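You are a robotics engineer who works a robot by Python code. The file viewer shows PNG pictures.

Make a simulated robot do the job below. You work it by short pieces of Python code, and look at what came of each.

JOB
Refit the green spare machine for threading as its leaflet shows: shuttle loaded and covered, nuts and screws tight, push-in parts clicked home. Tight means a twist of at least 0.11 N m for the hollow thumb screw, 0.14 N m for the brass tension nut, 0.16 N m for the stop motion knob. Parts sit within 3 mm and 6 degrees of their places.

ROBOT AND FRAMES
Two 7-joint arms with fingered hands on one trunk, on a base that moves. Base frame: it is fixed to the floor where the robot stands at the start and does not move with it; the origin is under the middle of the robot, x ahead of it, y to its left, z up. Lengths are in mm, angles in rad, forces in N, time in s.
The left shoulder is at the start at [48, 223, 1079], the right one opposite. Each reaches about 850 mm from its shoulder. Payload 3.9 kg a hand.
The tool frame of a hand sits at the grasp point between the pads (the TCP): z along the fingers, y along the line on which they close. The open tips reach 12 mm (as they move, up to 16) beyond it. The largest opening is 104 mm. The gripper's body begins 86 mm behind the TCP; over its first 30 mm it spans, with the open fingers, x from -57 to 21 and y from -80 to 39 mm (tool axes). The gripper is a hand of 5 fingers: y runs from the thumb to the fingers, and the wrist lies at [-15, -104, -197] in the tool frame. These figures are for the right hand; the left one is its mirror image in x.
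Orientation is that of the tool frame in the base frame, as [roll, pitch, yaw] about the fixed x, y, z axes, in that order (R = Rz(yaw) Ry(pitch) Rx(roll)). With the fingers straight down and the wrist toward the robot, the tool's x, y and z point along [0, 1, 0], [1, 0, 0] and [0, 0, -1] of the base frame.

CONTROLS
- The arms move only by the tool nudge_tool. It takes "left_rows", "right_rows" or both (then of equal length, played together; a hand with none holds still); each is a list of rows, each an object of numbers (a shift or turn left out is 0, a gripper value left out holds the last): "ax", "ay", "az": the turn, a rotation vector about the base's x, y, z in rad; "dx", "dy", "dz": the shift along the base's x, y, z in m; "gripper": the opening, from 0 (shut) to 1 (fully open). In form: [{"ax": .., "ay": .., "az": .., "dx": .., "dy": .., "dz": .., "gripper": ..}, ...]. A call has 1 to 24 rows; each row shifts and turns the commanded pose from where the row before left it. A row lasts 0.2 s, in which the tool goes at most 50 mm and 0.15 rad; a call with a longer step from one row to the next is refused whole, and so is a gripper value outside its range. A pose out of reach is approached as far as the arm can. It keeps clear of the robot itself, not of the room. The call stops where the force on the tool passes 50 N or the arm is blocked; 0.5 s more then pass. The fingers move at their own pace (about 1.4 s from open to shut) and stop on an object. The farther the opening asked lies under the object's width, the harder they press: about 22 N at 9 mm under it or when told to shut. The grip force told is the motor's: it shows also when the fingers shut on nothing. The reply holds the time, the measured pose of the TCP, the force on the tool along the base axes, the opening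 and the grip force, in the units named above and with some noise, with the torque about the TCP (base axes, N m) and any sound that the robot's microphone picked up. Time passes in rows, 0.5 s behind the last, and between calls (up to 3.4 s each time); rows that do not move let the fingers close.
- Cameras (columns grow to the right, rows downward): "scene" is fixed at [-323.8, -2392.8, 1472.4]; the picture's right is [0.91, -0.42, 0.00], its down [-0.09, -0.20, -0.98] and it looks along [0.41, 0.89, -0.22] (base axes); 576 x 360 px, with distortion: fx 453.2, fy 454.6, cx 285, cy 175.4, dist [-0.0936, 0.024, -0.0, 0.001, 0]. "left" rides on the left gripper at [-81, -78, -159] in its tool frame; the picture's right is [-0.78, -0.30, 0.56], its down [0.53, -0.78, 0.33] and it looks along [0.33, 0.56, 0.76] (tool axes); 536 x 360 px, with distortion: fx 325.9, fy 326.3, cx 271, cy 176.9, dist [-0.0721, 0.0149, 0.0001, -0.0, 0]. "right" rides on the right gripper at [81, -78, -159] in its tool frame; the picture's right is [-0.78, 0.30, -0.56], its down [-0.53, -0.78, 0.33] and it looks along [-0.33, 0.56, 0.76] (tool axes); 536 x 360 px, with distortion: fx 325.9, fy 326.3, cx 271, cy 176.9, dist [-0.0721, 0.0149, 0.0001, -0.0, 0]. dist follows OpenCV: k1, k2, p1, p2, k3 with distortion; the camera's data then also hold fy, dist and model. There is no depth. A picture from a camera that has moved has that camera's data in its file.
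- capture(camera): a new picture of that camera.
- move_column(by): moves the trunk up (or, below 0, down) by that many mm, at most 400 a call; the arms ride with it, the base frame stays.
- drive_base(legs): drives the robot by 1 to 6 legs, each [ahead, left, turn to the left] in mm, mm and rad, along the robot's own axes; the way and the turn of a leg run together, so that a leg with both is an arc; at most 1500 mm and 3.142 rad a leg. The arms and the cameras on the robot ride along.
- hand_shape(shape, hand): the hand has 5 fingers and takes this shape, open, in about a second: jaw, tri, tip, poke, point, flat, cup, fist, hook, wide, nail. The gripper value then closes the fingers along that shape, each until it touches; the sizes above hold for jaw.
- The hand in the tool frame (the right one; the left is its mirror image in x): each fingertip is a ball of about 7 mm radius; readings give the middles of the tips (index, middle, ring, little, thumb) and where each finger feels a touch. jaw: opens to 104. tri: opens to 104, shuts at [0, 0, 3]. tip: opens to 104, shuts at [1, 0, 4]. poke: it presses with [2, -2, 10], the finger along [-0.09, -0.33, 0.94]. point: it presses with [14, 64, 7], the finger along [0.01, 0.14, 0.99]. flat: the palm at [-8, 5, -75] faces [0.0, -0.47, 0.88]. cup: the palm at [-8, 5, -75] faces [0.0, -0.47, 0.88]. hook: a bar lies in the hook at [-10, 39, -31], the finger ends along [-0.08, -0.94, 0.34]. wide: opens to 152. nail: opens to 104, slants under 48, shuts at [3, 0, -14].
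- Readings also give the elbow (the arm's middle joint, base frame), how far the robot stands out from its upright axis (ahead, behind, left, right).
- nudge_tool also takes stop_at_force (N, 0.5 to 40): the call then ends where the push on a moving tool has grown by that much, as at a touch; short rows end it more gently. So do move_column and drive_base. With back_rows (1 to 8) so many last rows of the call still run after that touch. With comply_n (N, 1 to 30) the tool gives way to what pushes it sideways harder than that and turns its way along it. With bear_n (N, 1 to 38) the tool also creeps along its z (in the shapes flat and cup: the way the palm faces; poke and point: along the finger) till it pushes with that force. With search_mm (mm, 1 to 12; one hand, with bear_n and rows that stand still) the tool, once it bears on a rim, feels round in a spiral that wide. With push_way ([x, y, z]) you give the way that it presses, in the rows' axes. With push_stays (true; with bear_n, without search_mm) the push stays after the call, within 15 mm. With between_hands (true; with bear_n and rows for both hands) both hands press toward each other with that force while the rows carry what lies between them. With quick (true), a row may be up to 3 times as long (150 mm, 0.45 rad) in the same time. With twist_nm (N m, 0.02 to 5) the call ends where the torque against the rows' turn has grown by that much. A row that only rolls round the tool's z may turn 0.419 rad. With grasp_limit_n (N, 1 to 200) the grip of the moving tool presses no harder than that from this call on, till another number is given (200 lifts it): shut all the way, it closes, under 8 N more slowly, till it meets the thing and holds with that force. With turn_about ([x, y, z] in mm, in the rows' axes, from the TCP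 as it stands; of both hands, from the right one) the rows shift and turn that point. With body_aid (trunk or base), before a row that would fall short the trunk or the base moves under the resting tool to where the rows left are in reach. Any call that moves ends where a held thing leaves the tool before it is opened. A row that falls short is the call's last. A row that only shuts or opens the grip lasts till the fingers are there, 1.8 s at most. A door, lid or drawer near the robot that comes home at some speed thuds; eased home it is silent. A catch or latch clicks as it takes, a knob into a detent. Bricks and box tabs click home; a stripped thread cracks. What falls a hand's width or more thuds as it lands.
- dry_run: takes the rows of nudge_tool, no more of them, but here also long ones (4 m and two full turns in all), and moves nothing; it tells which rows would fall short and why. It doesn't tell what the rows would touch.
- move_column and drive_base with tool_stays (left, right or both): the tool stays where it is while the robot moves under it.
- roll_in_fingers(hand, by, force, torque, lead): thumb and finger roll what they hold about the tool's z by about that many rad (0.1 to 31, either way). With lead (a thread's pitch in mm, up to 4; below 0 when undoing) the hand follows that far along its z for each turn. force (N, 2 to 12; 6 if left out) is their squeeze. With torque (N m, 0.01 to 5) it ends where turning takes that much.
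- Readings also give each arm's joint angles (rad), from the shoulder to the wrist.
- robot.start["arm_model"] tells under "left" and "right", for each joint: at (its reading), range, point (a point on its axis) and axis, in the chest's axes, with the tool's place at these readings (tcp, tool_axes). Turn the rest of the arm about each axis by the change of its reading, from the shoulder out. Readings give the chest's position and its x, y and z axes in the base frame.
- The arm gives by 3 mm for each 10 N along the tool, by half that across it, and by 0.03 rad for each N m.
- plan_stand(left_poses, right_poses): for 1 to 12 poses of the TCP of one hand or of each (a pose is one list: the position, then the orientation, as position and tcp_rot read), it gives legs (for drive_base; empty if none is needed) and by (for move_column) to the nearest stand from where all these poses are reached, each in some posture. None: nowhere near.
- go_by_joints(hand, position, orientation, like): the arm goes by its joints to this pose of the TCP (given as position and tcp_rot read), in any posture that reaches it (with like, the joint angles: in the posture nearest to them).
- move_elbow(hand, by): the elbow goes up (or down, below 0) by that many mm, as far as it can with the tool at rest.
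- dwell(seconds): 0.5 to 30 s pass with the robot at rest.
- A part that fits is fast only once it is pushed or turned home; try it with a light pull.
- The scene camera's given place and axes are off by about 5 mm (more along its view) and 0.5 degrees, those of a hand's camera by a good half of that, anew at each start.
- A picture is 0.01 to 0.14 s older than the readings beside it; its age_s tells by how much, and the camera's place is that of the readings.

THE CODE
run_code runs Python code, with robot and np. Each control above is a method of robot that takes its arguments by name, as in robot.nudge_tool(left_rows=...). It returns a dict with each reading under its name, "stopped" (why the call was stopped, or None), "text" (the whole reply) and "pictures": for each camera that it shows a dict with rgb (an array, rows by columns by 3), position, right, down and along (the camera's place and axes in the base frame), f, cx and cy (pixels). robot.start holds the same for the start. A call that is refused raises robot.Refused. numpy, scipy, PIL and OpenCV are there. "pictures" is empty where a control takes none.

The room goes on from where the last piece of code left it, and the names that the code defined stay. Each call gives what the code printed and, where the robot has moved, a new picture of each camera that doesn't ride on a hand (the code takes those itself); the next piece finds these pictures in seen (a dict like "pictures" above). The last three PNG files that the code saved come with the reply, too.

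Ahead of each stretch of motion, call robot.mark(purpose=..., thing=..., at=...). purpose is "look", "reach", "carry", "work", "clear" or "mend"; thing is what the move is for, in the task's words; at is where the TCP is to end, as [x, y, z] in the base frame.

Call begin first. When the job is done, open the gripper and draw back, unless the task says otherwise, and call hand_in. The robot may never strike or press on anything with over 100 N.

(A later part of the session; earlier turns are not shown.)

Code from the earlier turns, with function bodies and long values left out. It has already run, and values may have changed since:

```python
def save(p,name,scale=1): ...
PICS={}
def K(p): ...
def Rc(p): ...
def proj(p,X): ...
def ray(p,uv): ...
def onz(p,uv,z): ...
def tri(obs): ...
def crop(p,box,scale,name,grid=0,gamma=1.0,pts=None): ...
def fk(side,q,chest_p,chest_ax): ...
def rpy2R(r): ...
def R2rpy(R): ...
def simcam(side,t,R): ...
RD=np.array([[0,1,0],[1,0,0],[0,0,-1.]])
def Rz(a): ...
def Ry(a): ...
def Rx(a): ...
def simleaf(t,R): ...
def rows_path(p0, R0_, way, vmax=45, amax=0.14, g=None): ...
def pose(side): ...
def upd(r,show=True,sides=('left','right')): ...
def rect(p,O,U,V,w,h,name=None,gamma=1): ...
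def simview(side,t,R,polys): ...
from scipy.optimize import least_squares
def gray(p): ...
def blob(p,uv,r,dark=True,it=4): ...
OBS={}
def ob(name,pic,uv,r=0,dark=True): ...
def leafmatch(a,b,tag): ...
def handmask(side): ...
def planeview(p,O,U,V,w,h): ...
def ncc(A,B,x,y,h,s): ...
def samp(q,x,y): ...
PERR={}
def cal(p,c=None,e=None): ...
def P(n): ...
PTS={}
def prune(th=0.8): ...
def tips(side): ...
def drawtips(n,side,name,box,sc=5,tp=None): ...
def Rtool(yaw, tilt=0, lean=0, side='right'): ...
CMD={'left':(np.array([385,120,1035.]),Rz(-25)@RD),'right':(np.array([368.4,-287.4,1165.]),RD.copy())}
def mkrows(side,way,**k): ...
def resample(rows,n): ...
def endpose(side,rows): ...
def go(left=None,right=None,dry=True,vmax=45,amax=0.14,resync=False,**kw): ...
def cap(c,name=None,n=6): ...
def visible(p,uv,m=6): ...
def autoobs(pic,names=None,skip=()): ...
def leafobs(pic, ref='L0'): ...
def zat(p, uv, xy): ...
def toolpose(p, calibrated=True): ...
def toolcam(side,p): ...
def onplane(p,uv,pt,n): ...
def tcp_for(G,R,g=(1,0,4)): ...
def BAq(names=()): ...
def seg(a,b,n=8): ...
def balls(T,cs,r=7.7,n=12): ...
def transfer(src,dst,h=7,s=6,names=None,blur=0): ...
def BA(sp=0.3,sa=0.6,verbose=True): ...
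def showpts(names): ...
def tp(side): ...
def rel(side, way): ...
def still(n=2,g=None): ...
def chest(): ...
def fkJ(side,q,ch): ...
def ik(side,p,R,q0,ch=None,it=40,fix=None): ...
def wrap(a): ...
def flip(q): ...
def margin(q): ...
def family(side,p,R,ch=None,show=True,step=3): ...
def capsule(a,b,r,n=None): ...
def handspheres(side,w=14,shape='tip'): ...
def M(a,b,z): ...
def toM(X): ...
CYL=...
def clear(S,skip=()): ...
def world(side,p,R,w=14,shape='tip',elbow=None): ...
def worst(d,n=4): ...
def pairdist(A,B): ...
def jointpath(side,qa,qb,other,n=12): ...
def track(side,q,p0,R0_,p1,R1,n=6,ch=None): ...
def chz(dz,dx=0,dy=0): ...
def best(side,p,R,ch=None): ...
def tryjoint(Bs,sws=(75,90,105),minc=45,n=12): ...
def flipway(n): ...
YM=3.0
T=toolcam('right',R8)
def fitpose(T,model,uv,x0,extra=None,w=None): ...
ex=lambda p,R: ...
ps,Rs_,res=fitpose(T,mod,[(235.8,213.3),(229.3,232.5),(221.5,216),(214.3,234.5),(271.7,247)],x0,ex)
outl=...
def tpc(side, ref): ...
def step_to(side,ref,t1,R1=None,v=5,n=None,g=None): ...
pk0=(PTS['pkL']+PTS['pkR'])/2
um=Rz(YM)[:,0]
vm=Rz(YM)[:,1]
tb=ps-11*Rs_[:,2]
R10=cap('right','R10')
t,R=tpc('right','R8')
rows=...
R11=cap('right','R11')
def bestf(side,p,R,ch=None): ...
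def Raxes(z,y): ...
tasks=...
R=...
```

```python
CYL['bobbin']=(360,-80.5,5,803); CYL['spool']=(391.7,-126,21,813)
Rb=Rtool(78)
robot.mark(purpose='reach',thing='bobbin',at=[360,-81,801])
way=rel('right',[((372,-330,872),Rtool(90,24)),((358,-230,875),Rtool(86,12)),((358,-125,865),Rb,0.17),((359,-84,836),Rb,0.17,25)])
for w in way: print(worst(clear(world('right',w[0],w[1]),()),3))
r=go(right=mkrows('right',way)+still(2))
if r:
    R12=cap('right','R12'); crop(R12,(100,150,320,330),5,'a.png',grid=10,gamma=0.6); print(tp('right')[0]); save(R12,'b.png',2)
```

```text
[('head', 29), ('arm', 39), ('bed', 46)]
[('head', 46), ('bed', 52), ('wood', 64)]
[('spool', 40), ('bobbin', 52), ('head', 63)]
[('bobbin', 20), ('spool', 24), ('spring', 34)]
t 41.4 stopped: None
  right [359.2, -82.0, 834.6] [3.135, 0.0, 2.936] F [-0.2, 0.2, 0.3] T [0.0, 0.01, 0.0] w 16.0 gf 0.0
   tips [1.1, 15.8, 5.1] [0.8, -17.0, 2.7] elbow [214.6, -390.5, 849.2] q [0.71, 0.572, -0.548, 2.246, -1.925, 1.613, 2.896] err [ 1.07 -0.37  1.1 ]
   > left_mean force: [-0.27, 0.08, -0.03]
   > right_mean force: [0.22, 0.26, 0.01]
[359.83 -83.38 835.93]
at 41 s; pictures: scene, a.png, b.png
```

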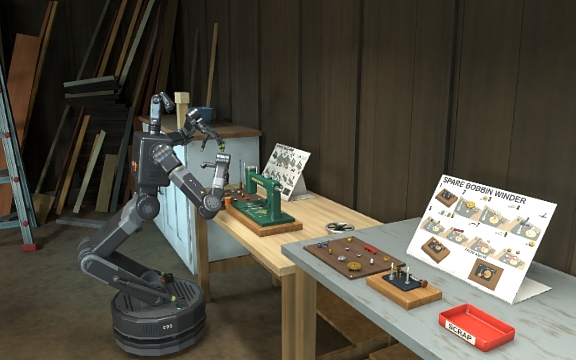

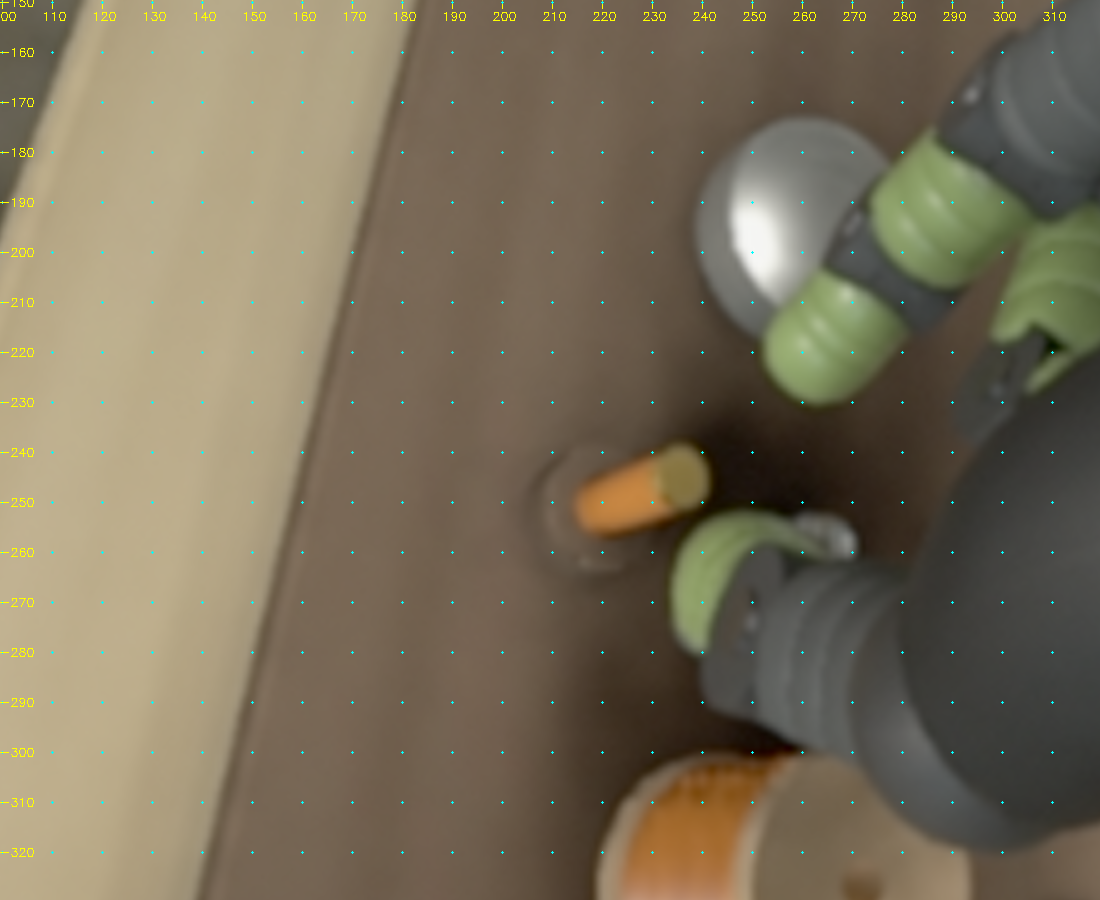

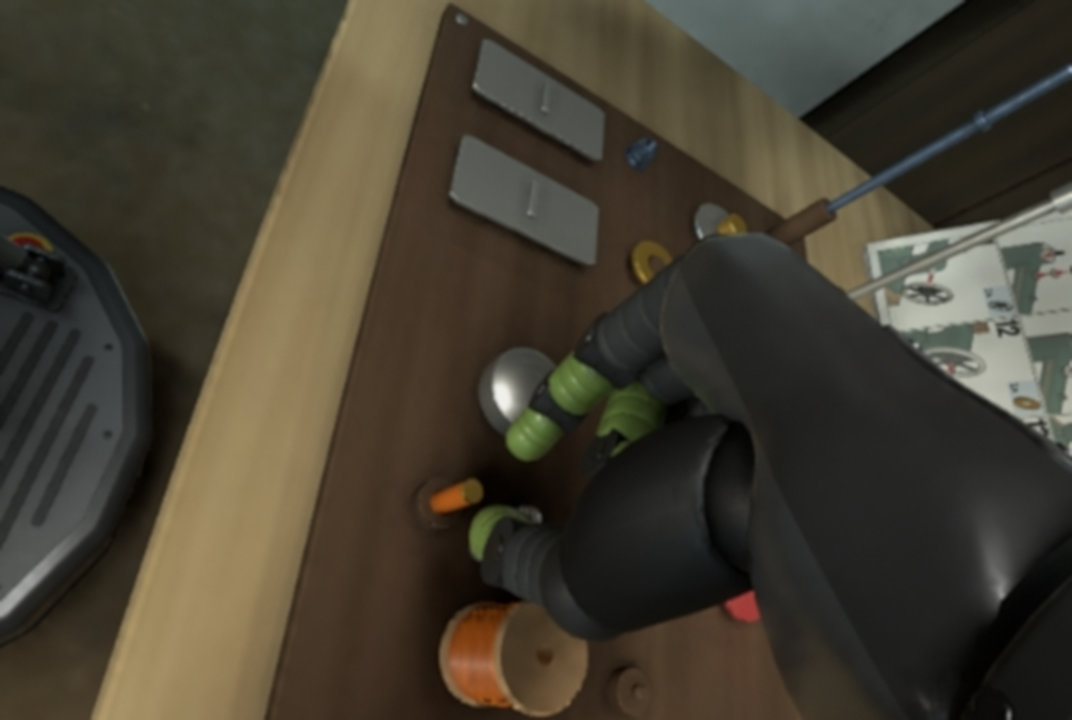

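```python
OBS['bob'].pop('S1'); ob('bob','R12',(236.2,245)); ob('bob','L3',(521,140.1)); ob('spool','R12',(272.3,327),7,True)
ob('rivNL','R12',(230.3,10),4,False); ob('rivNL','L4',(417.5,356),3.5,False)
PTS.pop('bob',None); BA(verbose=False); showpts(['bob','spool','rivNL'])
b=PTS['bob']; d=np.linalg.norm(b-P('R12')['position']); print('dia',13.3*d/326*0.97,zat(P('R12'),(219.5,251),b))
g=np.array([0.9,-0.6,4]); tgt=tcp_for(b+[0,0,-6],Rb,g); print(tgt,worst(clear(world('right',tgt,Rb,16),('bobbin',))))
robot.mark(purpose='reach',thing='bobbin',at=tgt.tolist())
t,R=tpc('right','R12'); d=tgt-t; p=CMD['right'][0]
r=go(right=mkrows('right',[(p+d+[0,0,16],None,None,10),(p+d,None,None,5)]),stop_at_force=4)
print(tpc('right','R12')[0]-tgt)
if r and not r['stopped']:
    robot.mark(purpose='work',thing='bobbin',at=tgt.tolist())
    r=go(right=still(1,0)+still(1),grasp_limit_n=8,dry=False)
R13=cap('right','R13'); crop(R13,(190,180,320,300),8,'a.png',grid=10,gamma=0.6)
```

```text
left [-1.49 -1.85  4.24 -2.38 -4.99  2.  ] sd [0.76 0.91 0.83 1.22 1.32 1.26]
right [ 3.34 -0.56  3.08  4.95  0.72 -2.3 ] sd [0.8  0.47 0.7  0.99 0.96 1.05]
R12 3 rms 0.19 [-0.11 -0.08 -0.02 -0.   -0.05  0.07]
bob [360.16 -79.48 804.23] {'L4': [-0.2, -0.3], 'R12': [-0.4, -0.2], 'L3': [-0.1, -0.2]}
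spool [ 391.9  -125.94  810.97] {'R0': [0.1, -0.0], 'L3': [-0.1, 0.1], 'S1': [-0.2, -0.0], 'R3': [-0.1, 0.0], 'R2': [-0.0, -0.1], 'R7': [-0.2, 0.0], 'R12': [0.2, 0.1]}
rivNL [316.45 173.68 771.43] {'R12': [0.1, 0.1], 'L4': [0.1, 0.1]}
dia 8.717645449582161 (779.5, 0.1)
[361.17 -79.08 802.23] [('spring', 9), ('spool', 9), ('table', 20), ('knob', 24)]
t 43.4 stopped: None
  right [360.6, -78.1, 800.2] [3.135, 0.0, 2.936] F [0.4, 0.4, 0.1] T [-0.02, 0.0, 0.01] w 16.0 gf 0.0
   tips [1.1, 15.8, 5.1] [0.8, -17.0, 2.7] elbow [200.8, -391.9, 842.1] q [0.635, 0.574, -0.585, 2.215, -1.997, 1.541, 2.833] err [ 1.   -0.72  0.38]
[-0.11 -0.07 -0.36]
t 44.7 stopped: None
  right [360.6, -77.9, 800.3] [3.135, 0.0, 2.936] F [0.0, 0.2, 1.5] T [-0.03, -0.02, 0.0] w 5.4 gf 7.6
   tips [1.3, 8.1, 3.9] [0.5, -10.3, 1.2] elbow [200.8, -391.9, 842.1] q [0.635, 0.574, -0.585, 2.215, -1.997, 1.541, 2.833] err [ 1.   -0.52  0.48]
   > left_mean force: [-0.03, -0.06, 0.14]
   > right_mean force: [-0.02, 0.1, 0.29]
   > right_touch: [[1.2, 2.6, 3.6], -, -, -, [-0.1, -3.2, 2.2]]
at 45 s; pictures: scene, a.png
```

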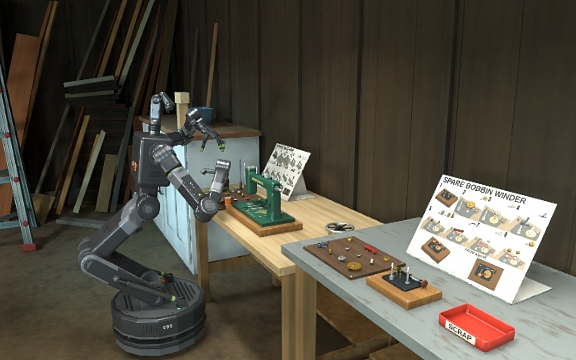

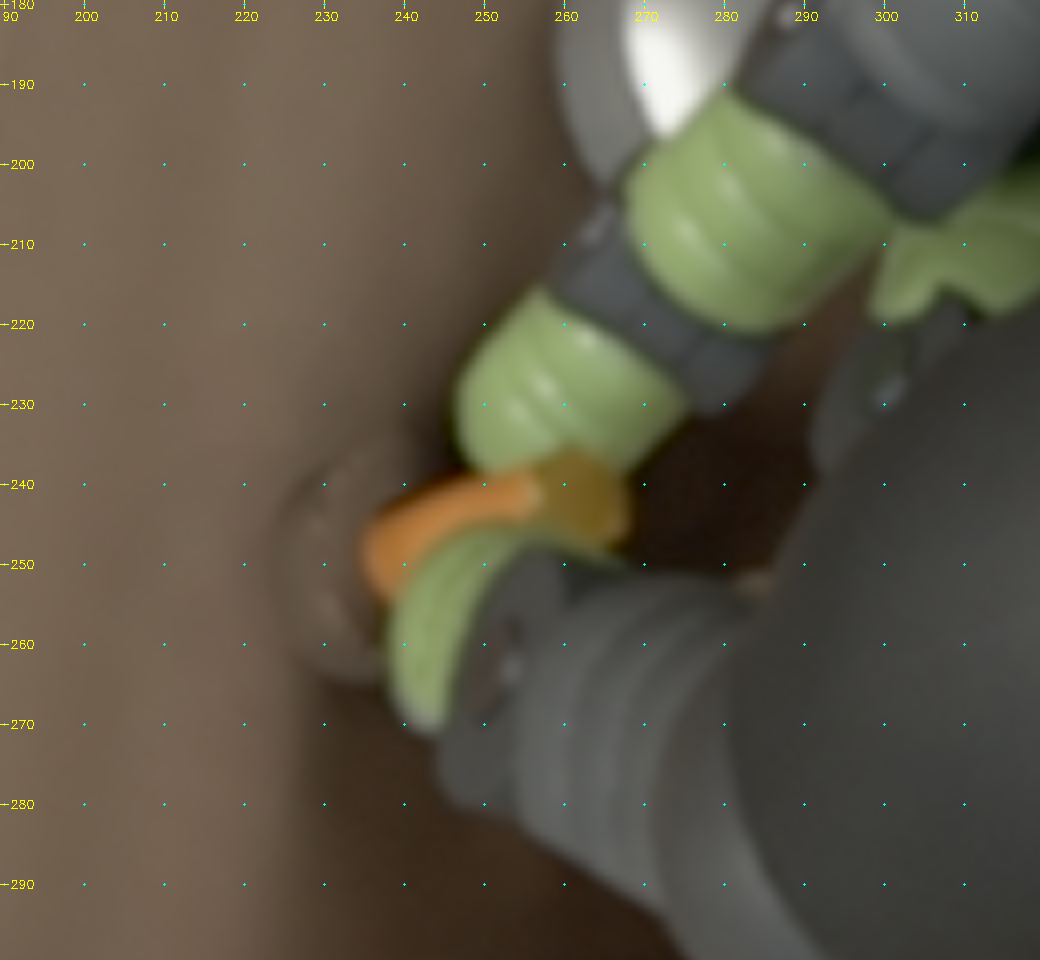

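```python
Rbp=Rtool(90+YM,60)
robot.mark(purpose='carry',thing='bobbin',at=[411,-359,822])
t,_=tp('right')
way=rel('right',[(t+[0,0,16],Rb,None,8),(t+[0,0,50],Rb,None,18),((362,-170,880),Rtool(84,14)),((372,-290,875),Rtool(90,42)),((392,-352,858),Rtool(93,57),None,30),((404,-359,845),Rbp,None,15)])
for w in way: print(worst(clear(world('right',w[0],w[1]),()),3))
rows=mkrows('right',way)+still(2); print(len(rows))
r=go(right=rows)
if r:
    R14=cap('right','R14'); crop(R14,(170,180,310,310),8,'a.png',grid=10,gamma=0.5); print(tp('right')[0]); save(R14,'b.png',2)
```

```text
[('bobbin', 4), ('spool', 14), ('spring', 18)]
[('spool', 36), ('bobbin', 36), ('spring', 49)]
[('spool', 56), ('head', 69), ('bed', 78)]
[('head', 48), ('bed', 49), ('arm', 59)]
[('bed', 33), ('head', 49), ('wood', 49)]
[('bed', 20), ('wood', 36), ('head', 40)]
18
t 49.1 stopped: None
  right [402.8, -358.7, 844.0] [-3.139, 1.043, -3.084] F [0.3, 0.2, 0.8] T [-0.03, 0.01, 0.0] w 5.4 gf 7.7
   tips [1.3, 8.1, 3.9] [2.2, -10.2, 2.0] elbow [-24.2, -423.3, 829.2] q [-0.202, 0.611, 0.654, 2.133, -1.489, 1.258, 1.091] err [ 0.46 -1.32  1.21]
   > left_mean force: [-0.15, 0.09, 0.22]
   > right_mean force: [0.13, -0.15, 0.15]
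   > right_touch: [[1.2, 3.9, 4.0], -, -, -, [1.2, -3.9, 3.1]]
[ 402.64 -359.19  846.59]
at 49 s; pictures: scene, a.png, b.png
```

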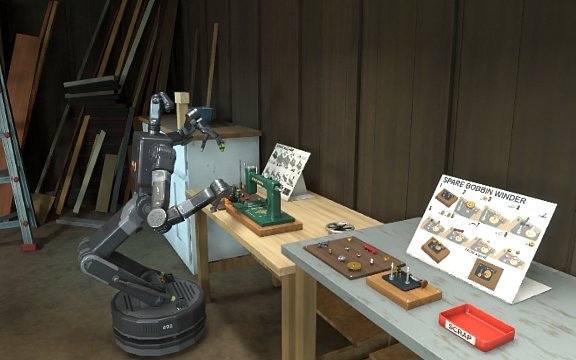

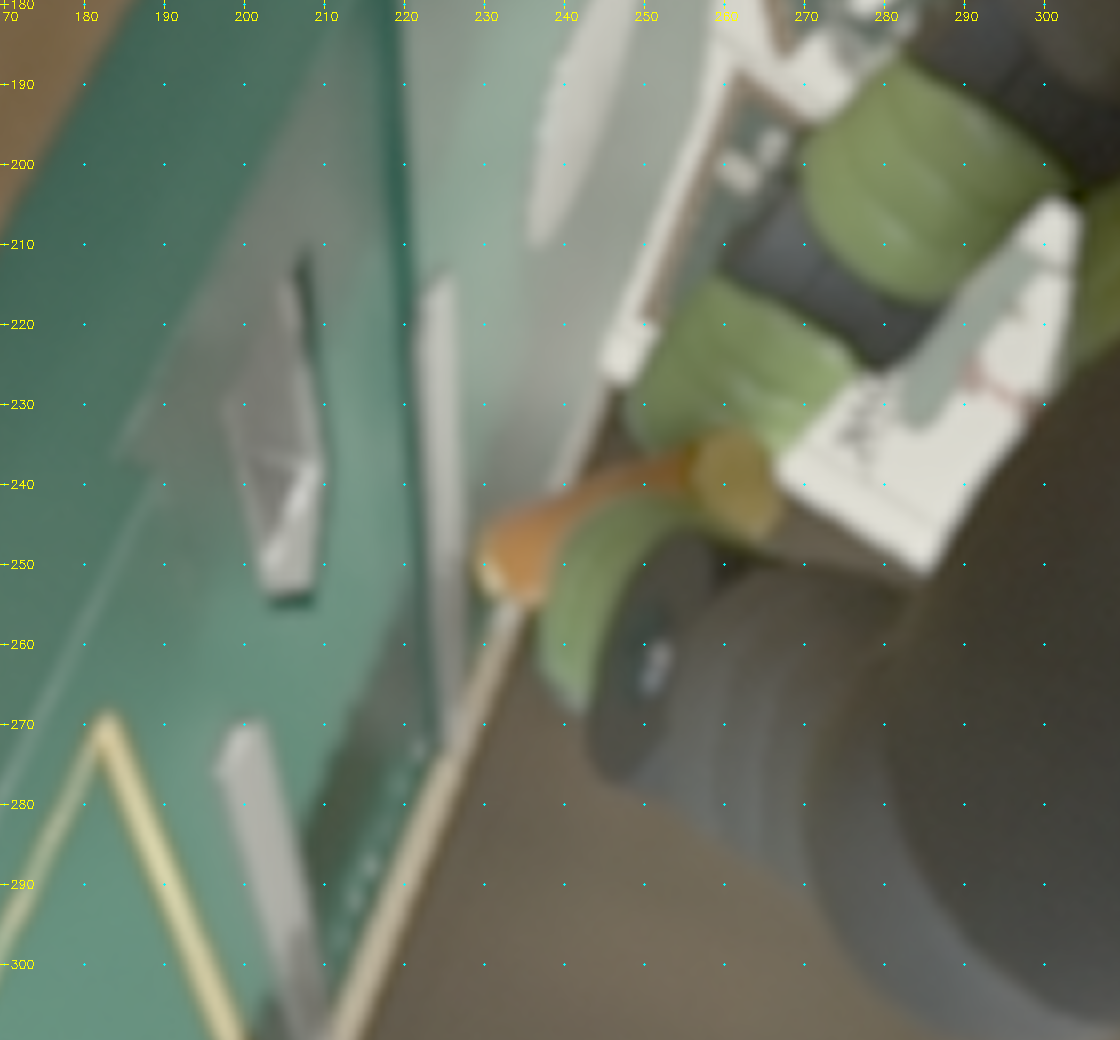

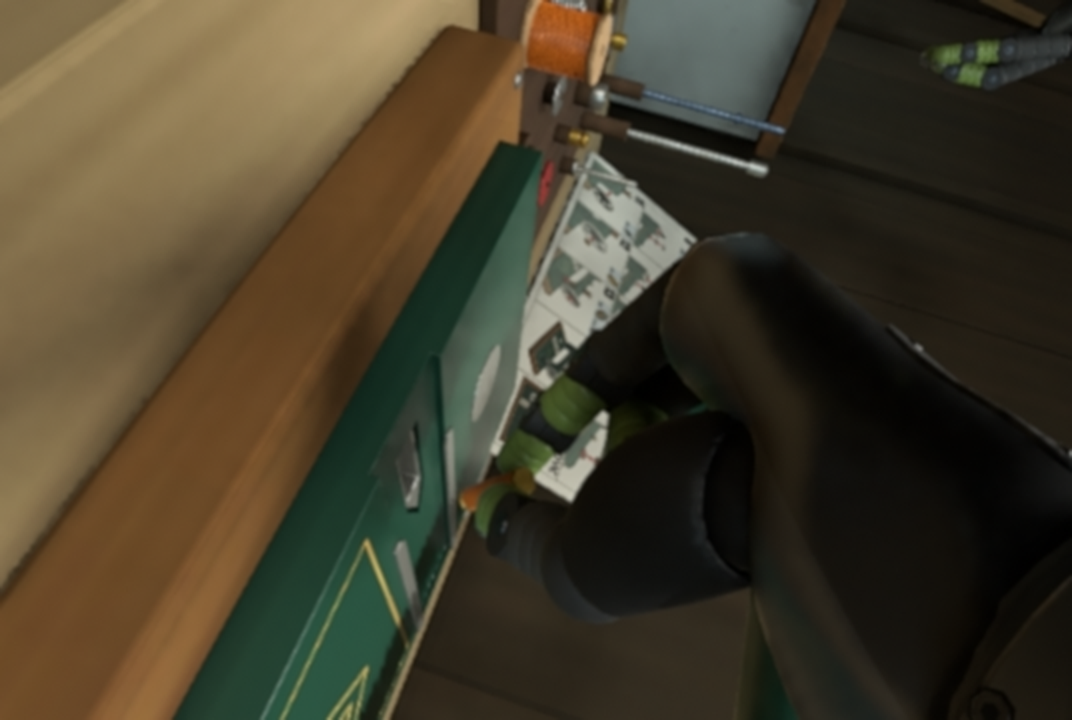

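```python
ob('gFL','R11',(175.8,287.5)); ob('gFL','R14',(183,270)); ob('pkSR','R11',(225.5,279)); ob('pkSR','R14',(203,255.7)); ob('pkL','R11',(199.8,233)); ob('pkL','R14',(207.3,210.5))
ob('cavFL','R11',(225.3,260.5)); ob('cavFL','R14',(207.5,237)); ob('bar1top','R14',(384,85)) if False else None
BA(verbose=False); showpts(['gFL','pkSR','pkL','cavFL'])
cav=onz(P('R11'),[(200.5,239.5),(194.5,251.5),(225.3,260.5),(222,271.5),(198,235),(190.7,251.5)],PTS['pkL'][2]-0.3); print(cav)
T=toolcam('right',R14); pin=np.array([1.2,0,3.5])
for ty in (0,-0.05,-0.11):
    def f(x):
        a=np.array([x[0],ty,1]); a/=np.linalg.norm(a); c=pin+[x[3],0,0]
        return (proj(T,[c-x[1]*a,c+x[2]*a])-[(261,240.3),(234.2,249.3)]).ravel()
    s=least_squares(f,[0,6,26,0]); print(ty,s.x,s.fun)
```

```text
left [-1.41 -1.82  4.25 -2.41 -4.81  2.33] sd [0.74 0.86 0.77 1.22 1.32 1.24]
right [ 3.21 -0.55  3.07  4.64  0.55 -1.99] sd [0.7  0.47 0.63 0.98 0.95 1.03]
R11 4 rms 0.24 [ 0.18 -0.04  0.13  0.12  0.13 -0.12]
R12 3 rms 0.19 [-0.11 -0.17  0.01  0.08 -0.05  0.07]
R14 4 rms 0.16 [-0.26  0.52 -0.24 -0.37 -0.18 -0.  ]
gFL [ 398.81 -392.04  813.75] {'R0': [-0.1, 0.3], 'R7': [-0.3, -0.1], 'R8': [0.2, -0.1], 'R11': [0.3, -0.0], 'R14': [-0.3, 0.2]}
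pkSR [ 443.74 -364.06  809.97] {'R8': [-0.3, 0.2], 'R7': [0.1, -0.2], 'R11': [0.1, -0.4], 'R14': [0.0, 0.2]}
pkL [ 401.81 -352.27  810.25] {'R0': [-0.0, -0.2], 'R7': [-0.0, 0.2], 'R8': [0.1, -0.2], 'R11': [-0.3, 0.3], 'R14': [0.2, -0.1]}
cavFL [ 438.3  -352.29  808.42] {'R11': [0.0, -0.0], 'R14': [-0.0, 0.0]}
[[ 405.19 -354.95  809.95]
 [ 404.51 -364.52  809.95]
 [ 436.52 -353.27  809.95]
 [ 437.23 -361.75  809.95]
 [ 401.45 -353.79  809.95]
 [ 401.43 -366.33  809.95]]
0 [ 0.01  4.84 27.5  -0.74] [ 0.  0.  0. -0.]
-0.05 [ 0.06  4.4  24.48 -0.74] [0. 0. 0. 0.]
-0.11 [ 0.12  3.99 21.79 -0.74] [ 0.  0.  0. -0.]
at 49 s; pictures: none, as the robot has not moved
```

```python
a_b=np.array([0.02,-0.015,1]); a_b/=np.linalg.norm(a_b); foot=np.array([0.5,0,3.5])+27*a_b
Rbp=Rtool(90+YM+0.5,64); goal=np.array([435.4,-357.6,810.2+3.7+2.5])
tgt=goal-Rbp@foot; print(tgt,worst(clear(world('right',tgt-[0,0,9],Rbp,8),())))
r=go(right=step_to('right','R14',tgt,Rbp,v=6)+still(2))
R15=cap('right','R15'); PERR['R15']=PERR['R14'].copy(); t,R=tpc('right','R14'); print(t+R@foot-goal)
cavO=np.array([(403.9,-355.2,810),(404.3,-363.9,810),(437.9,-353.3,810),(438.3,-362,810)])
crop(R15,(200,200,290,290),12,'a.png',grid=10,gamma=0.5,pts=np.vstack([proj(P('R15'),cavO),proj(T,[foot])]))
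```

```text
[ 408.48 -358.84  830.7 ] [('bed', -1), ('wood', 15), ('table', 31), ('head', 40)]
t 50.2 stopped: None
  right [409.1, -355.6, 829.3] [-3.136, 1.123, -3.075] F [0.1, 0.0, -0.5] T [0.0, -0.02, 0.01] w 5.4 gf 8.0
   tips [1.3, 8.1, 3.9] [1.1, -9.8, 2.3] elbow [-25.8, -402.7, 815.8] q [-0.202, 0.541, 0.63, 2.091, -1.484, 1.223, 0.941] err [1.11 0.75 2.32]
   > left_mean force: [-0.12, 0.09, 0.35]
   > right_mean force: [0.02, -0.18, -0.17]
   > right_touch: [[0.6, 3.4, 4.1], -, -, -, [2.1, -4.4, 1.8]]
[ 1.98 -0.1  -1.4 ]
at 50 s; pictures: scene, a.png
```

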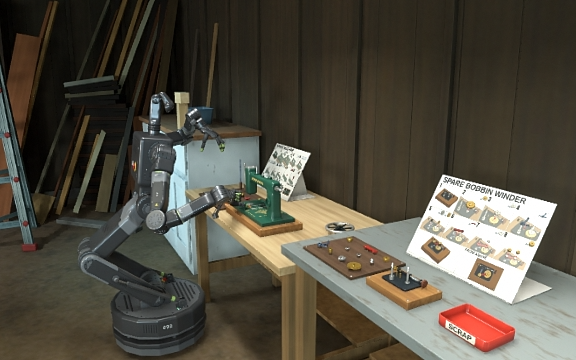

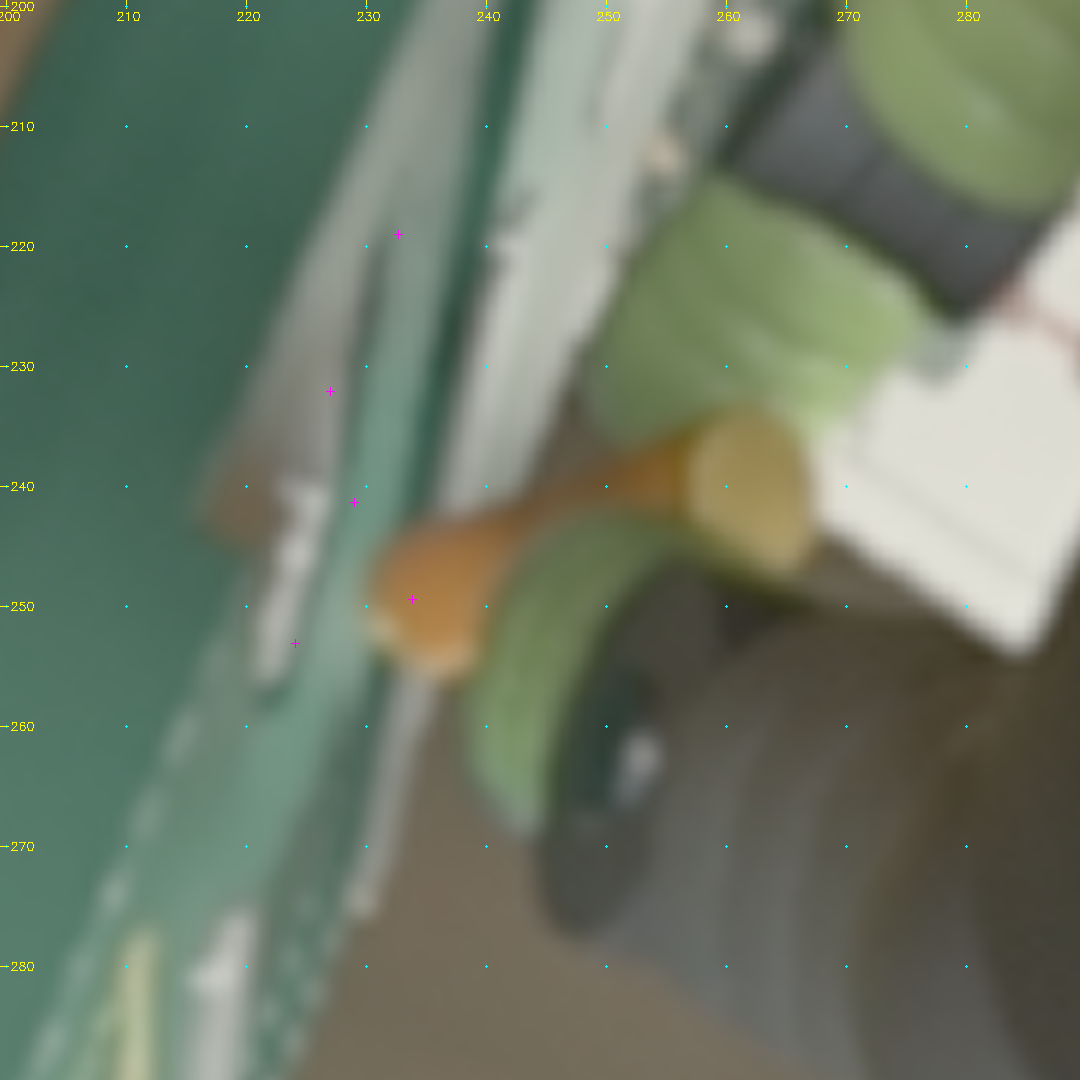

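```python
p=CMD['right'][0]
r=go(right=mkrows('right',[(p+[-1.5,0.7,-1.5],None,None,2.5),(p+[-1.5,0.7,-11.5],None,None,2)]),stop_at_force=2.5)
R16=cap('right','R16'); t,R=tpc('right','R14'); print(t+R@foot-goal)
crop(R16,(200,200,290,290),12,'a.png',grid=10,gamma=0.5)
```

```text
t 52.2 stopped: stopped in row 6 (right hand): the force on the tool changed by as much as was asked; the commanded pose now lies on the row's line, as far along as the tool got
  right [408.0, -356.7, 816.7] [-3.136, 1.123, -3.075] F [-0.6, -0.2, 0.1] T [0.0, 0.0, -0.04] w 5.4 gf 8.3
   tips [1.3, 8.1, 3.9] [0.1, -9.7, 1.6] elbow [-33.7, -396.0, 813.8] q [-0.213, 0.525, 0.621, 2.077, -1.485, 1.218, 0.908] err [0. 0. 0.]
   > right_touch: [[2.3, 3.8, 4.3], -, -, -, [0.7, -4.4, 3.5]]
   > stopped in row 6 (right hand): the force on the tool changed by as much as was asked; the commanded pose now lies on the row's line, as far along as the tool got
[ -0.08   0.48 -11.5 ]
at 52 s; pictures: scene, a.png
```

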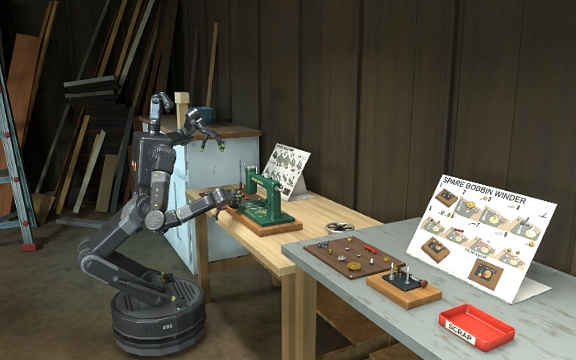

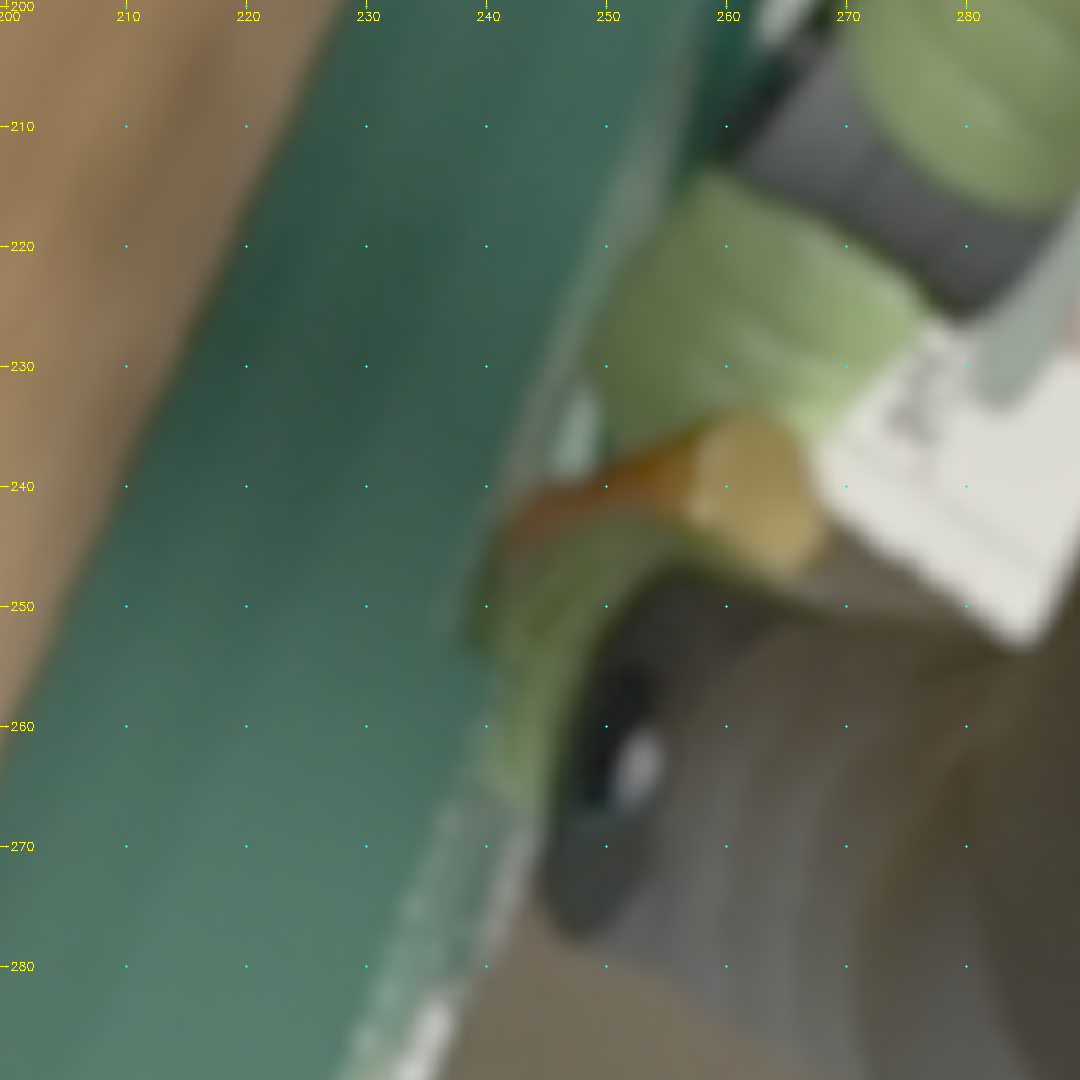

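```python
robot.mark(purpose='clear',thing='bobbin',at=[385,-362,868])
p=CMD['right'][0]
rows=[{'dz':0.001,'gripper':0.17},{'dz':0.0005},{'dz':0.002}]
CMDs=dict(CMD); CMD['right']=endpose('right',rows)
rows+=mkrows('right',[(p+[-3,0,14],None,None,11),(p+[-23,-5,50],Rtool(93,35),None,20)]); CMD.update(CMDs)
r=go(right=rows+still(2))
R17=cap('right','R17'); crop(R17,(160,200,280,320),10,'a.png',grid=10,gamma=0.6)
```

```text
t 54.7 stopped: None
  right [384.7, -361.2, 869.1] [3.132, 0.61, -3.097] F [-0.1, 0.5, -0.7] T [0.0, -0.02, 0.0] w 17.7 gf 0.0
   tips [-0.4, 16.1, 4.3] [0.8, -17.0, 2.6] elbow [19.5, -495.3, 903.6] q [-0.115, 0.963, 0.572, 2.1, -1.408, 1.417, 1.588] err [-0.3  0.5  2.4]
   > left_mean force: [-0.05, 0.26, -0.09]
   > right_mean force: [0.1, 0.09, 0.03]
at 55 s; pictures: scene, a.png
```

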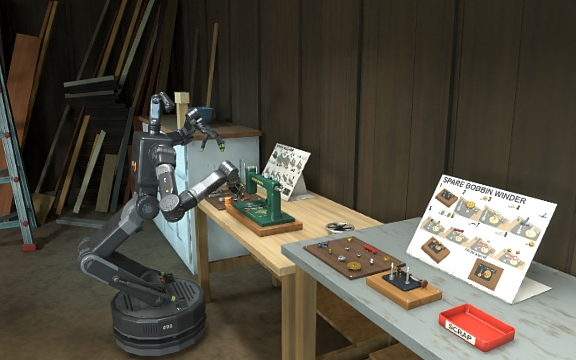

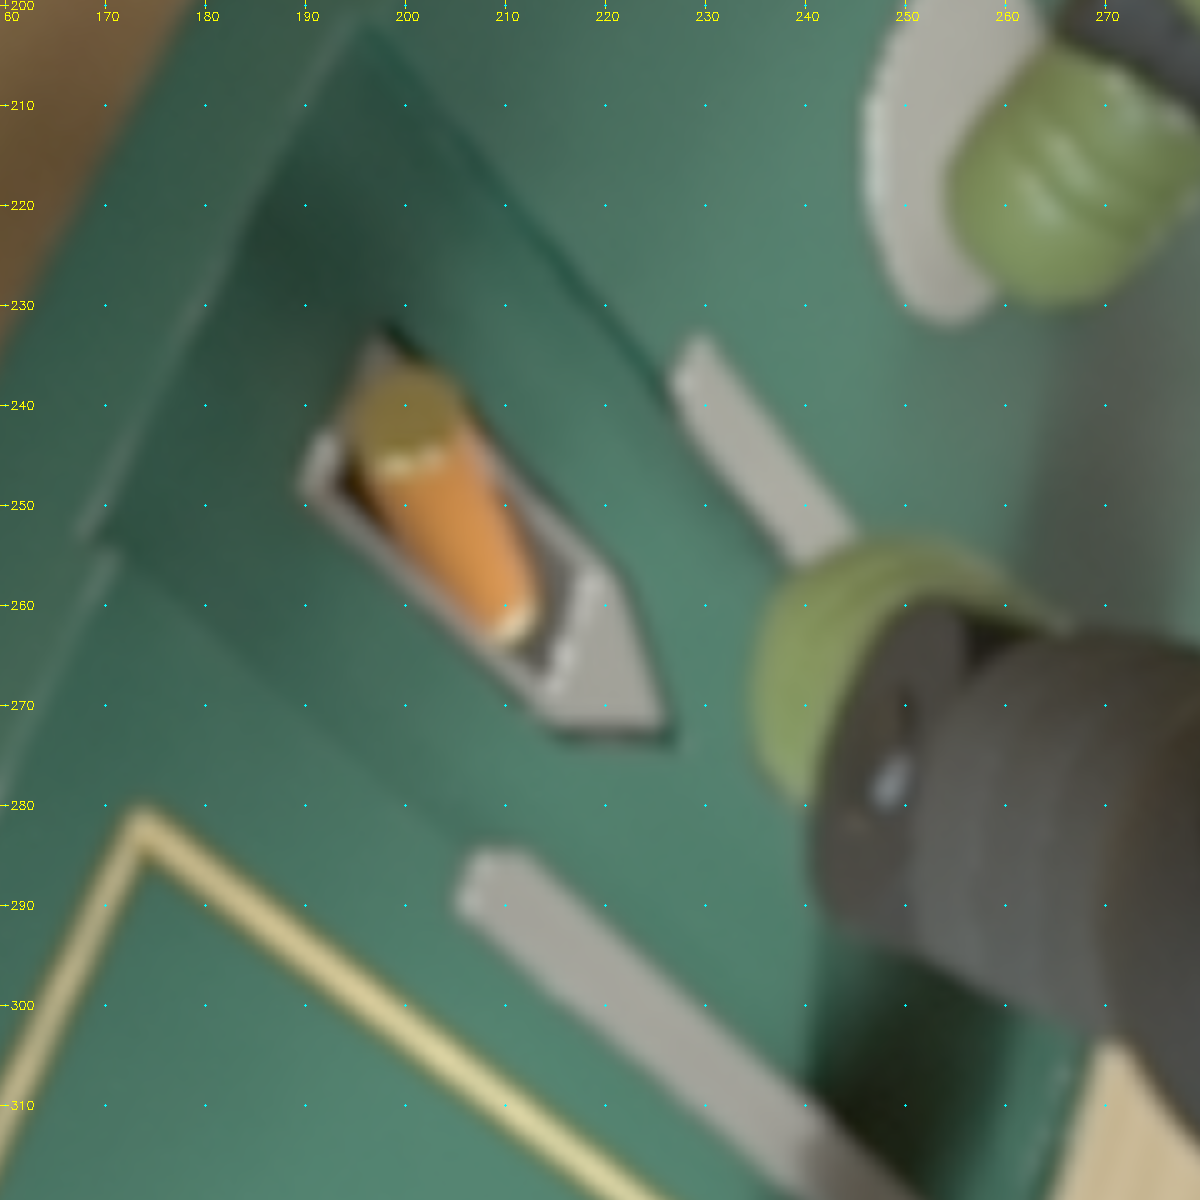

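```python
ob('gFL','R17',(173.7,281.7)); ob('pkSR','R17',(215,273.7)); ob('pkL','R17',(198,231.3)); ob('pkTip','R17',(227.5,274)); ob('cavFL','R17',(218,256))
BA(verbose=False); showpts(['gFL','pkSR','pkL','pkTip','cavFL'])
p=P('R17'); pk0=(PTS['pkL']+PTS['pkR'])/2
def loc(X): X=np.atleast_2d(X)-pk0; return np.c_[X@um,X@vm,X[:,2]]
print('shuttle',loc(onz(p,[(197.3,233.3),(189.3,248.7),(226.3,272.3),(218,256),(213.5,267.3),(192.7,248)],pk0[2]-0.3)))
for dv in (-1.5,-0.5,0.5): print(dv,loc(onplane(p,[(200,241),(208.5,259.5)],pk0+dv*vm,vm)))
def circ(c,a,r,n=14):
    a=np.array(a,float)/np.linalg.norm(a); e=np.cross(a,[0.1,0.2,1]); e/=np.linalg.norm(e); f=np.cross(a,e)
    return np.array([c+r*(np.cos(t)*e+np.sin(t)*f) for t in np.linspace(0,2*np.pi,n+1)[:-1]])
A,B=onplane(p,[(200,241),(208.5,259.5)],pk0-0.5*vm,vm)
crop(R17,(180,225,235,280),20,'a.png',grid=5,gamma=0.8,pts=proj(p,np.vstack([circ(A,B-A,4),circ(B,B-A,4)])))
```

```text
left [-1.32 -1.75  4.24 -2.35 -4.65  2.49] sd [0.74 0.85 0.77 1.22 1.32 1.24]
right [ 3.06 -0.5   2.99  4.34  0.69 -1.9 ] sd [0.68 0.47 0.64 0.99 0.95 1.03]
R14 4 rms 0.19 [-0.45  0.29 -0.26 -0.21 -0.29  0.04]
R17 5 rms 0.34 [ 1.38  0.88 -0.01 -0.66  0.62 -0.2 ]
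gFL [ 398.71 -392.1   813.41] {'R0': [-0.1, 0.2], 'R7': [-0.2, -0.1], 'R8': [0.3, -0.1], 'R11': [0.2, 0.0], 'R14': [-0.3, 0.3], 'R17': [-0.1, -0.2]}
pkSR [ 443.62 -364.14  809.53] {'R8': [-0.4, 0.2], 'R7': [0.1, -0.2], 'R11': [-0.1, -0.4], 'R14': [-0.1, 0.2], 'R17': [0.8, 0.0]}
pkL [ 401.67 -352.32  809.86] {'R0': [-0.1, -0.2], 'R7': [-0.1, 0.2], 'R8': [0.1, -0.2], 'R11': [-0.5, 0.4], 'R14': [0.1, -0.1], 'R17': [0.3, 0.0]}
pkTip [ 460.14 -356.14  809.18] {'R0': [-0.2, -0.1], 'R7': [-0.1, -0.1], 'R17': [0.1, 0.2]}
cavFL [ 438.6  -351.96  807.95] {'R11': [0.2, -0.2], 'R14': [0.1, -0.2], 'R17': [-0.4, 0.6]}
shuttle [[ 0.24  5.41 -0.3 ]
 [-0.46 -7.26 -0.3 ]
 [54.57  0.2  -0.3 ]
 [34.68  4.99 -0.3 ]
 [34.92 -4.55 -0.3 ]
 [ 2.53 -5.12 -0.3 ]]
-1.5 [[-2.79 -1.5   7.36]
 [28.52 -1.5  -2.92]]
-0.5 [[-0.57 -0.5   5.55]
 [31.14 -0.5  -4.86]]
0.5 [[ 1.65  0.5   3.75]
 [33.77  0.5  -6.8 ]]
at 55 s; pictures: a.png
```

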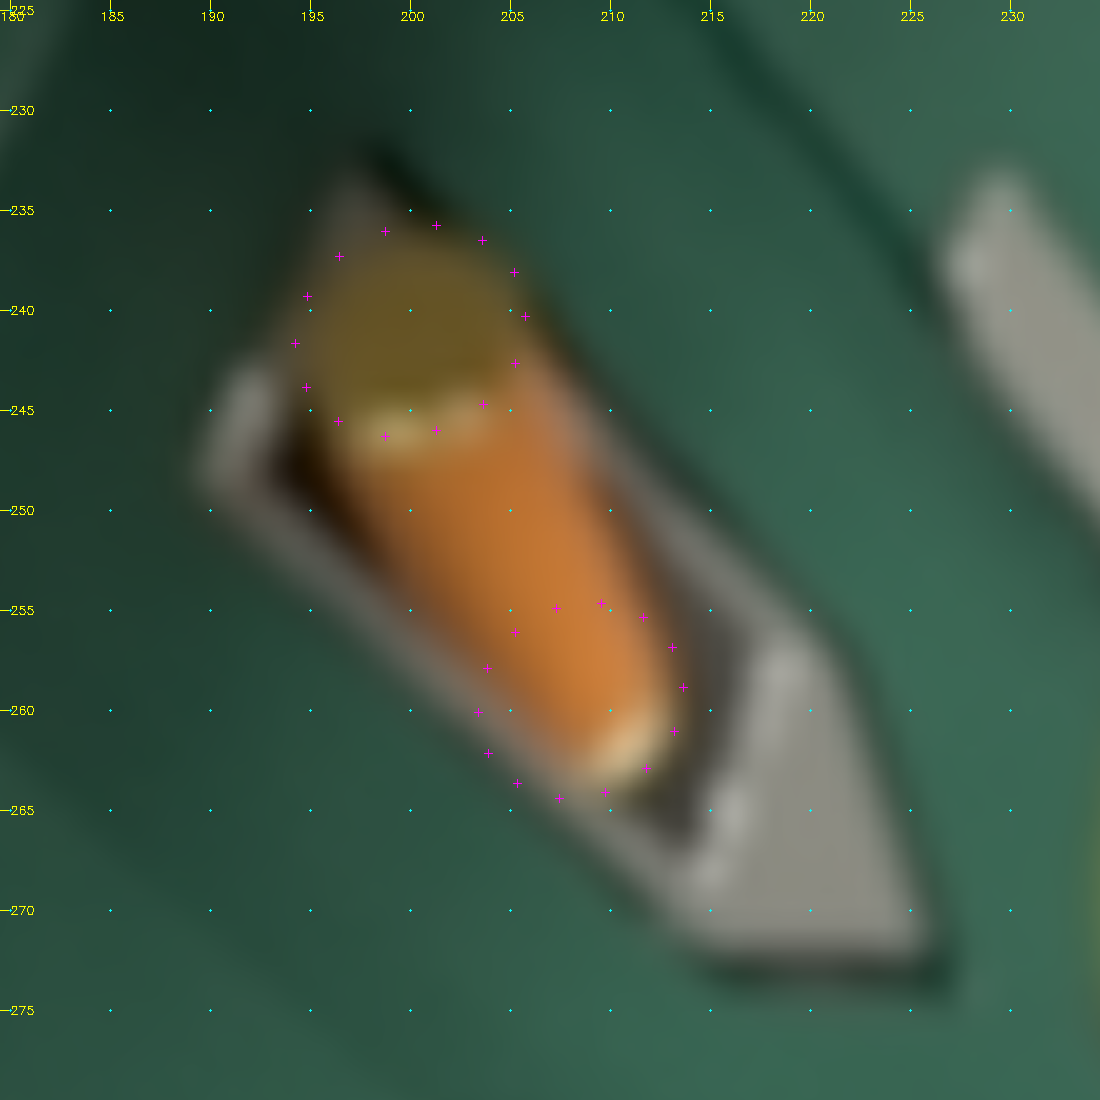

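```python
t,R=toolpose(R17); print(t)
gp=np.array([0.8,-0.5,3.3])
A_=pk0-13*um-0.6*vm+[0,0,9.8]; tgt=A_-R@gp
robot.mark(purpose='mend',thing='bobbin',at=(tgt+12*um).tolist())
p=CMD['right'][0]; d=tgt-t; print(d)
r=go(right=mkrows('right',[(p+d+[0,0,14],None,0.0,14),(p+d,None,0.0,7)])+still(1),grasp_limit_n=5)
R18=cap('right','R18'); crop(R18,(200,200,290,290),8,'b.png',grid=10,gamma=0.6)
p=CMD['right'][0]
r=go(right=mkrows('right',[(p+14*um,None,None,2)]),stop_at_force=2.5)
R19=cap('right','R19'); crop(R19,(200,200,290,290),8,'a.png',grid=10,gamma=0.6); print(loc(tp('right')[0]+R@gp))
```

```text
[ 385.08 -362.67  869.82]
[  2.61   2.49 -46.77]
t 56.4 stopped: None
  right [388.4, -358.9, 821.3] [3.129, 0.61, -3.098] F [-0.1, -0.3, -1.2] T [0.02, 0.02, 0.02] w 0.0 gf 5.0
   tips [2.3, 3.0, 4.4] [-0.7, -7.2, 3.0] elbow [10.1, -485.1, 882.1] q [-0.155, 0.895, 0.499, 2.066, -1.482, 1.36, 1.491] err [0.79 0.31 1.37]
t 58.5 stopped: None
  right [401.3, -358.8, 822.0] [3.129, 0.61, -3.098] F [0.6, -0.2, -0.4] T [-0.03, -0.02, 0.02] w 0.0 gf 4.7
   tips [2.3, 3.0, 4.4] [-0.7, -7.2, 3.0] elbow [20.4, -489.4, 887.9] q [-0.098, 0.92, 0.438, 2.03, -1.485, 1.34, 1.494] err [-0.29 -0.33  2.07]
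[[ 0.6  -0.26  8.86]]
at 58 s; pictures: scene, b.png, a.png
```

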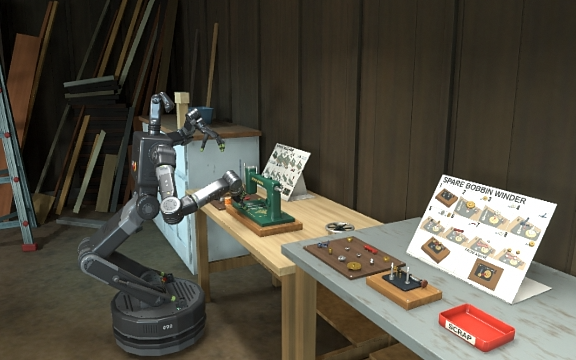

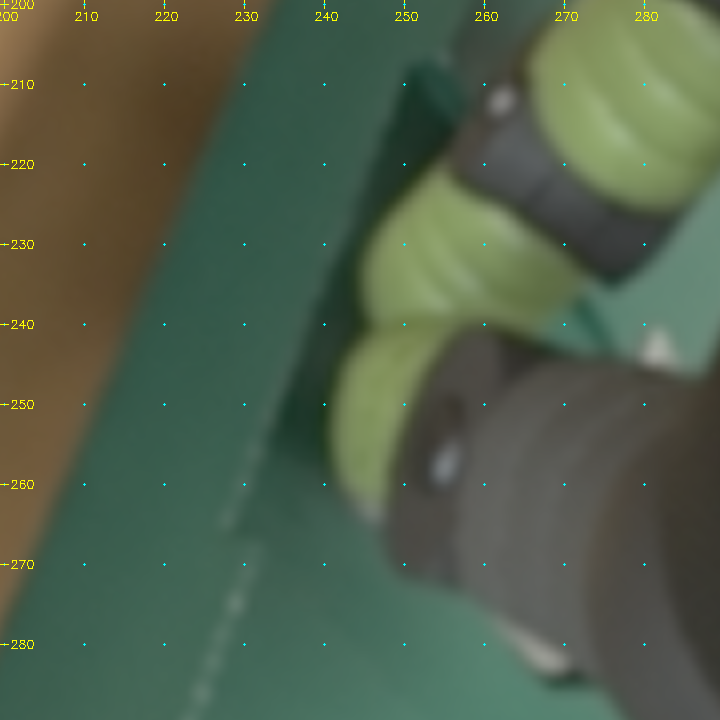

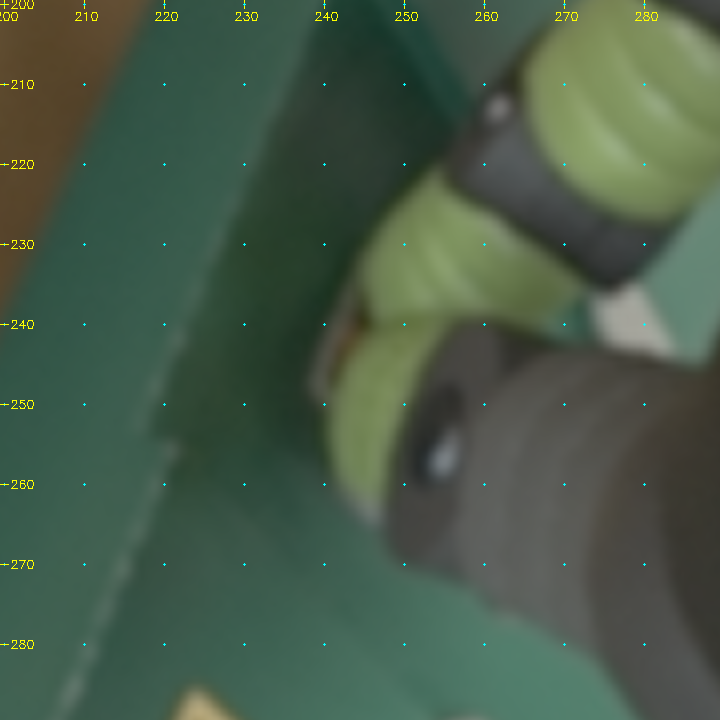

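```python
robot.mark(purpose='clear',thing='bobbin',at=[365,-365,875])
p=CMD['right'][0]
r=go(right=mkrows('right',[(p+[-3,0,8],None,None,8),(p+[-36,-6,55],Rtool(93,30),0.2,25)])+still(2))
R20=cap('right','R20'); crop(R20,(160,210,280,330),10,'a.png',grid=10,gamma=0.6)
```

```text
t 60.3 stopped: None
  right [364.3, -363.3, 875.6] [3.135, 0.527, -3.095] F [-0.1, -0.8, -0.3] T [0.0, -0.01, 0.0] w 20.6 gf 0.1
   tips [-0.2, 16.7, 4.4] [-0.1, -18.2, 3.0] elbow [17.4, -503.8, 912.3] q [-0.134, 0.991, 0.621, 2.115, -1.368, 1.492, 1.663] err [-1.29  1.17  0.67]
   > left_mean force: [0.13, 0.21, 0.04]
   > right_mean force: [-0.33, -0.24, 0.46]
at 60 s; pictures: scene, a.png
```

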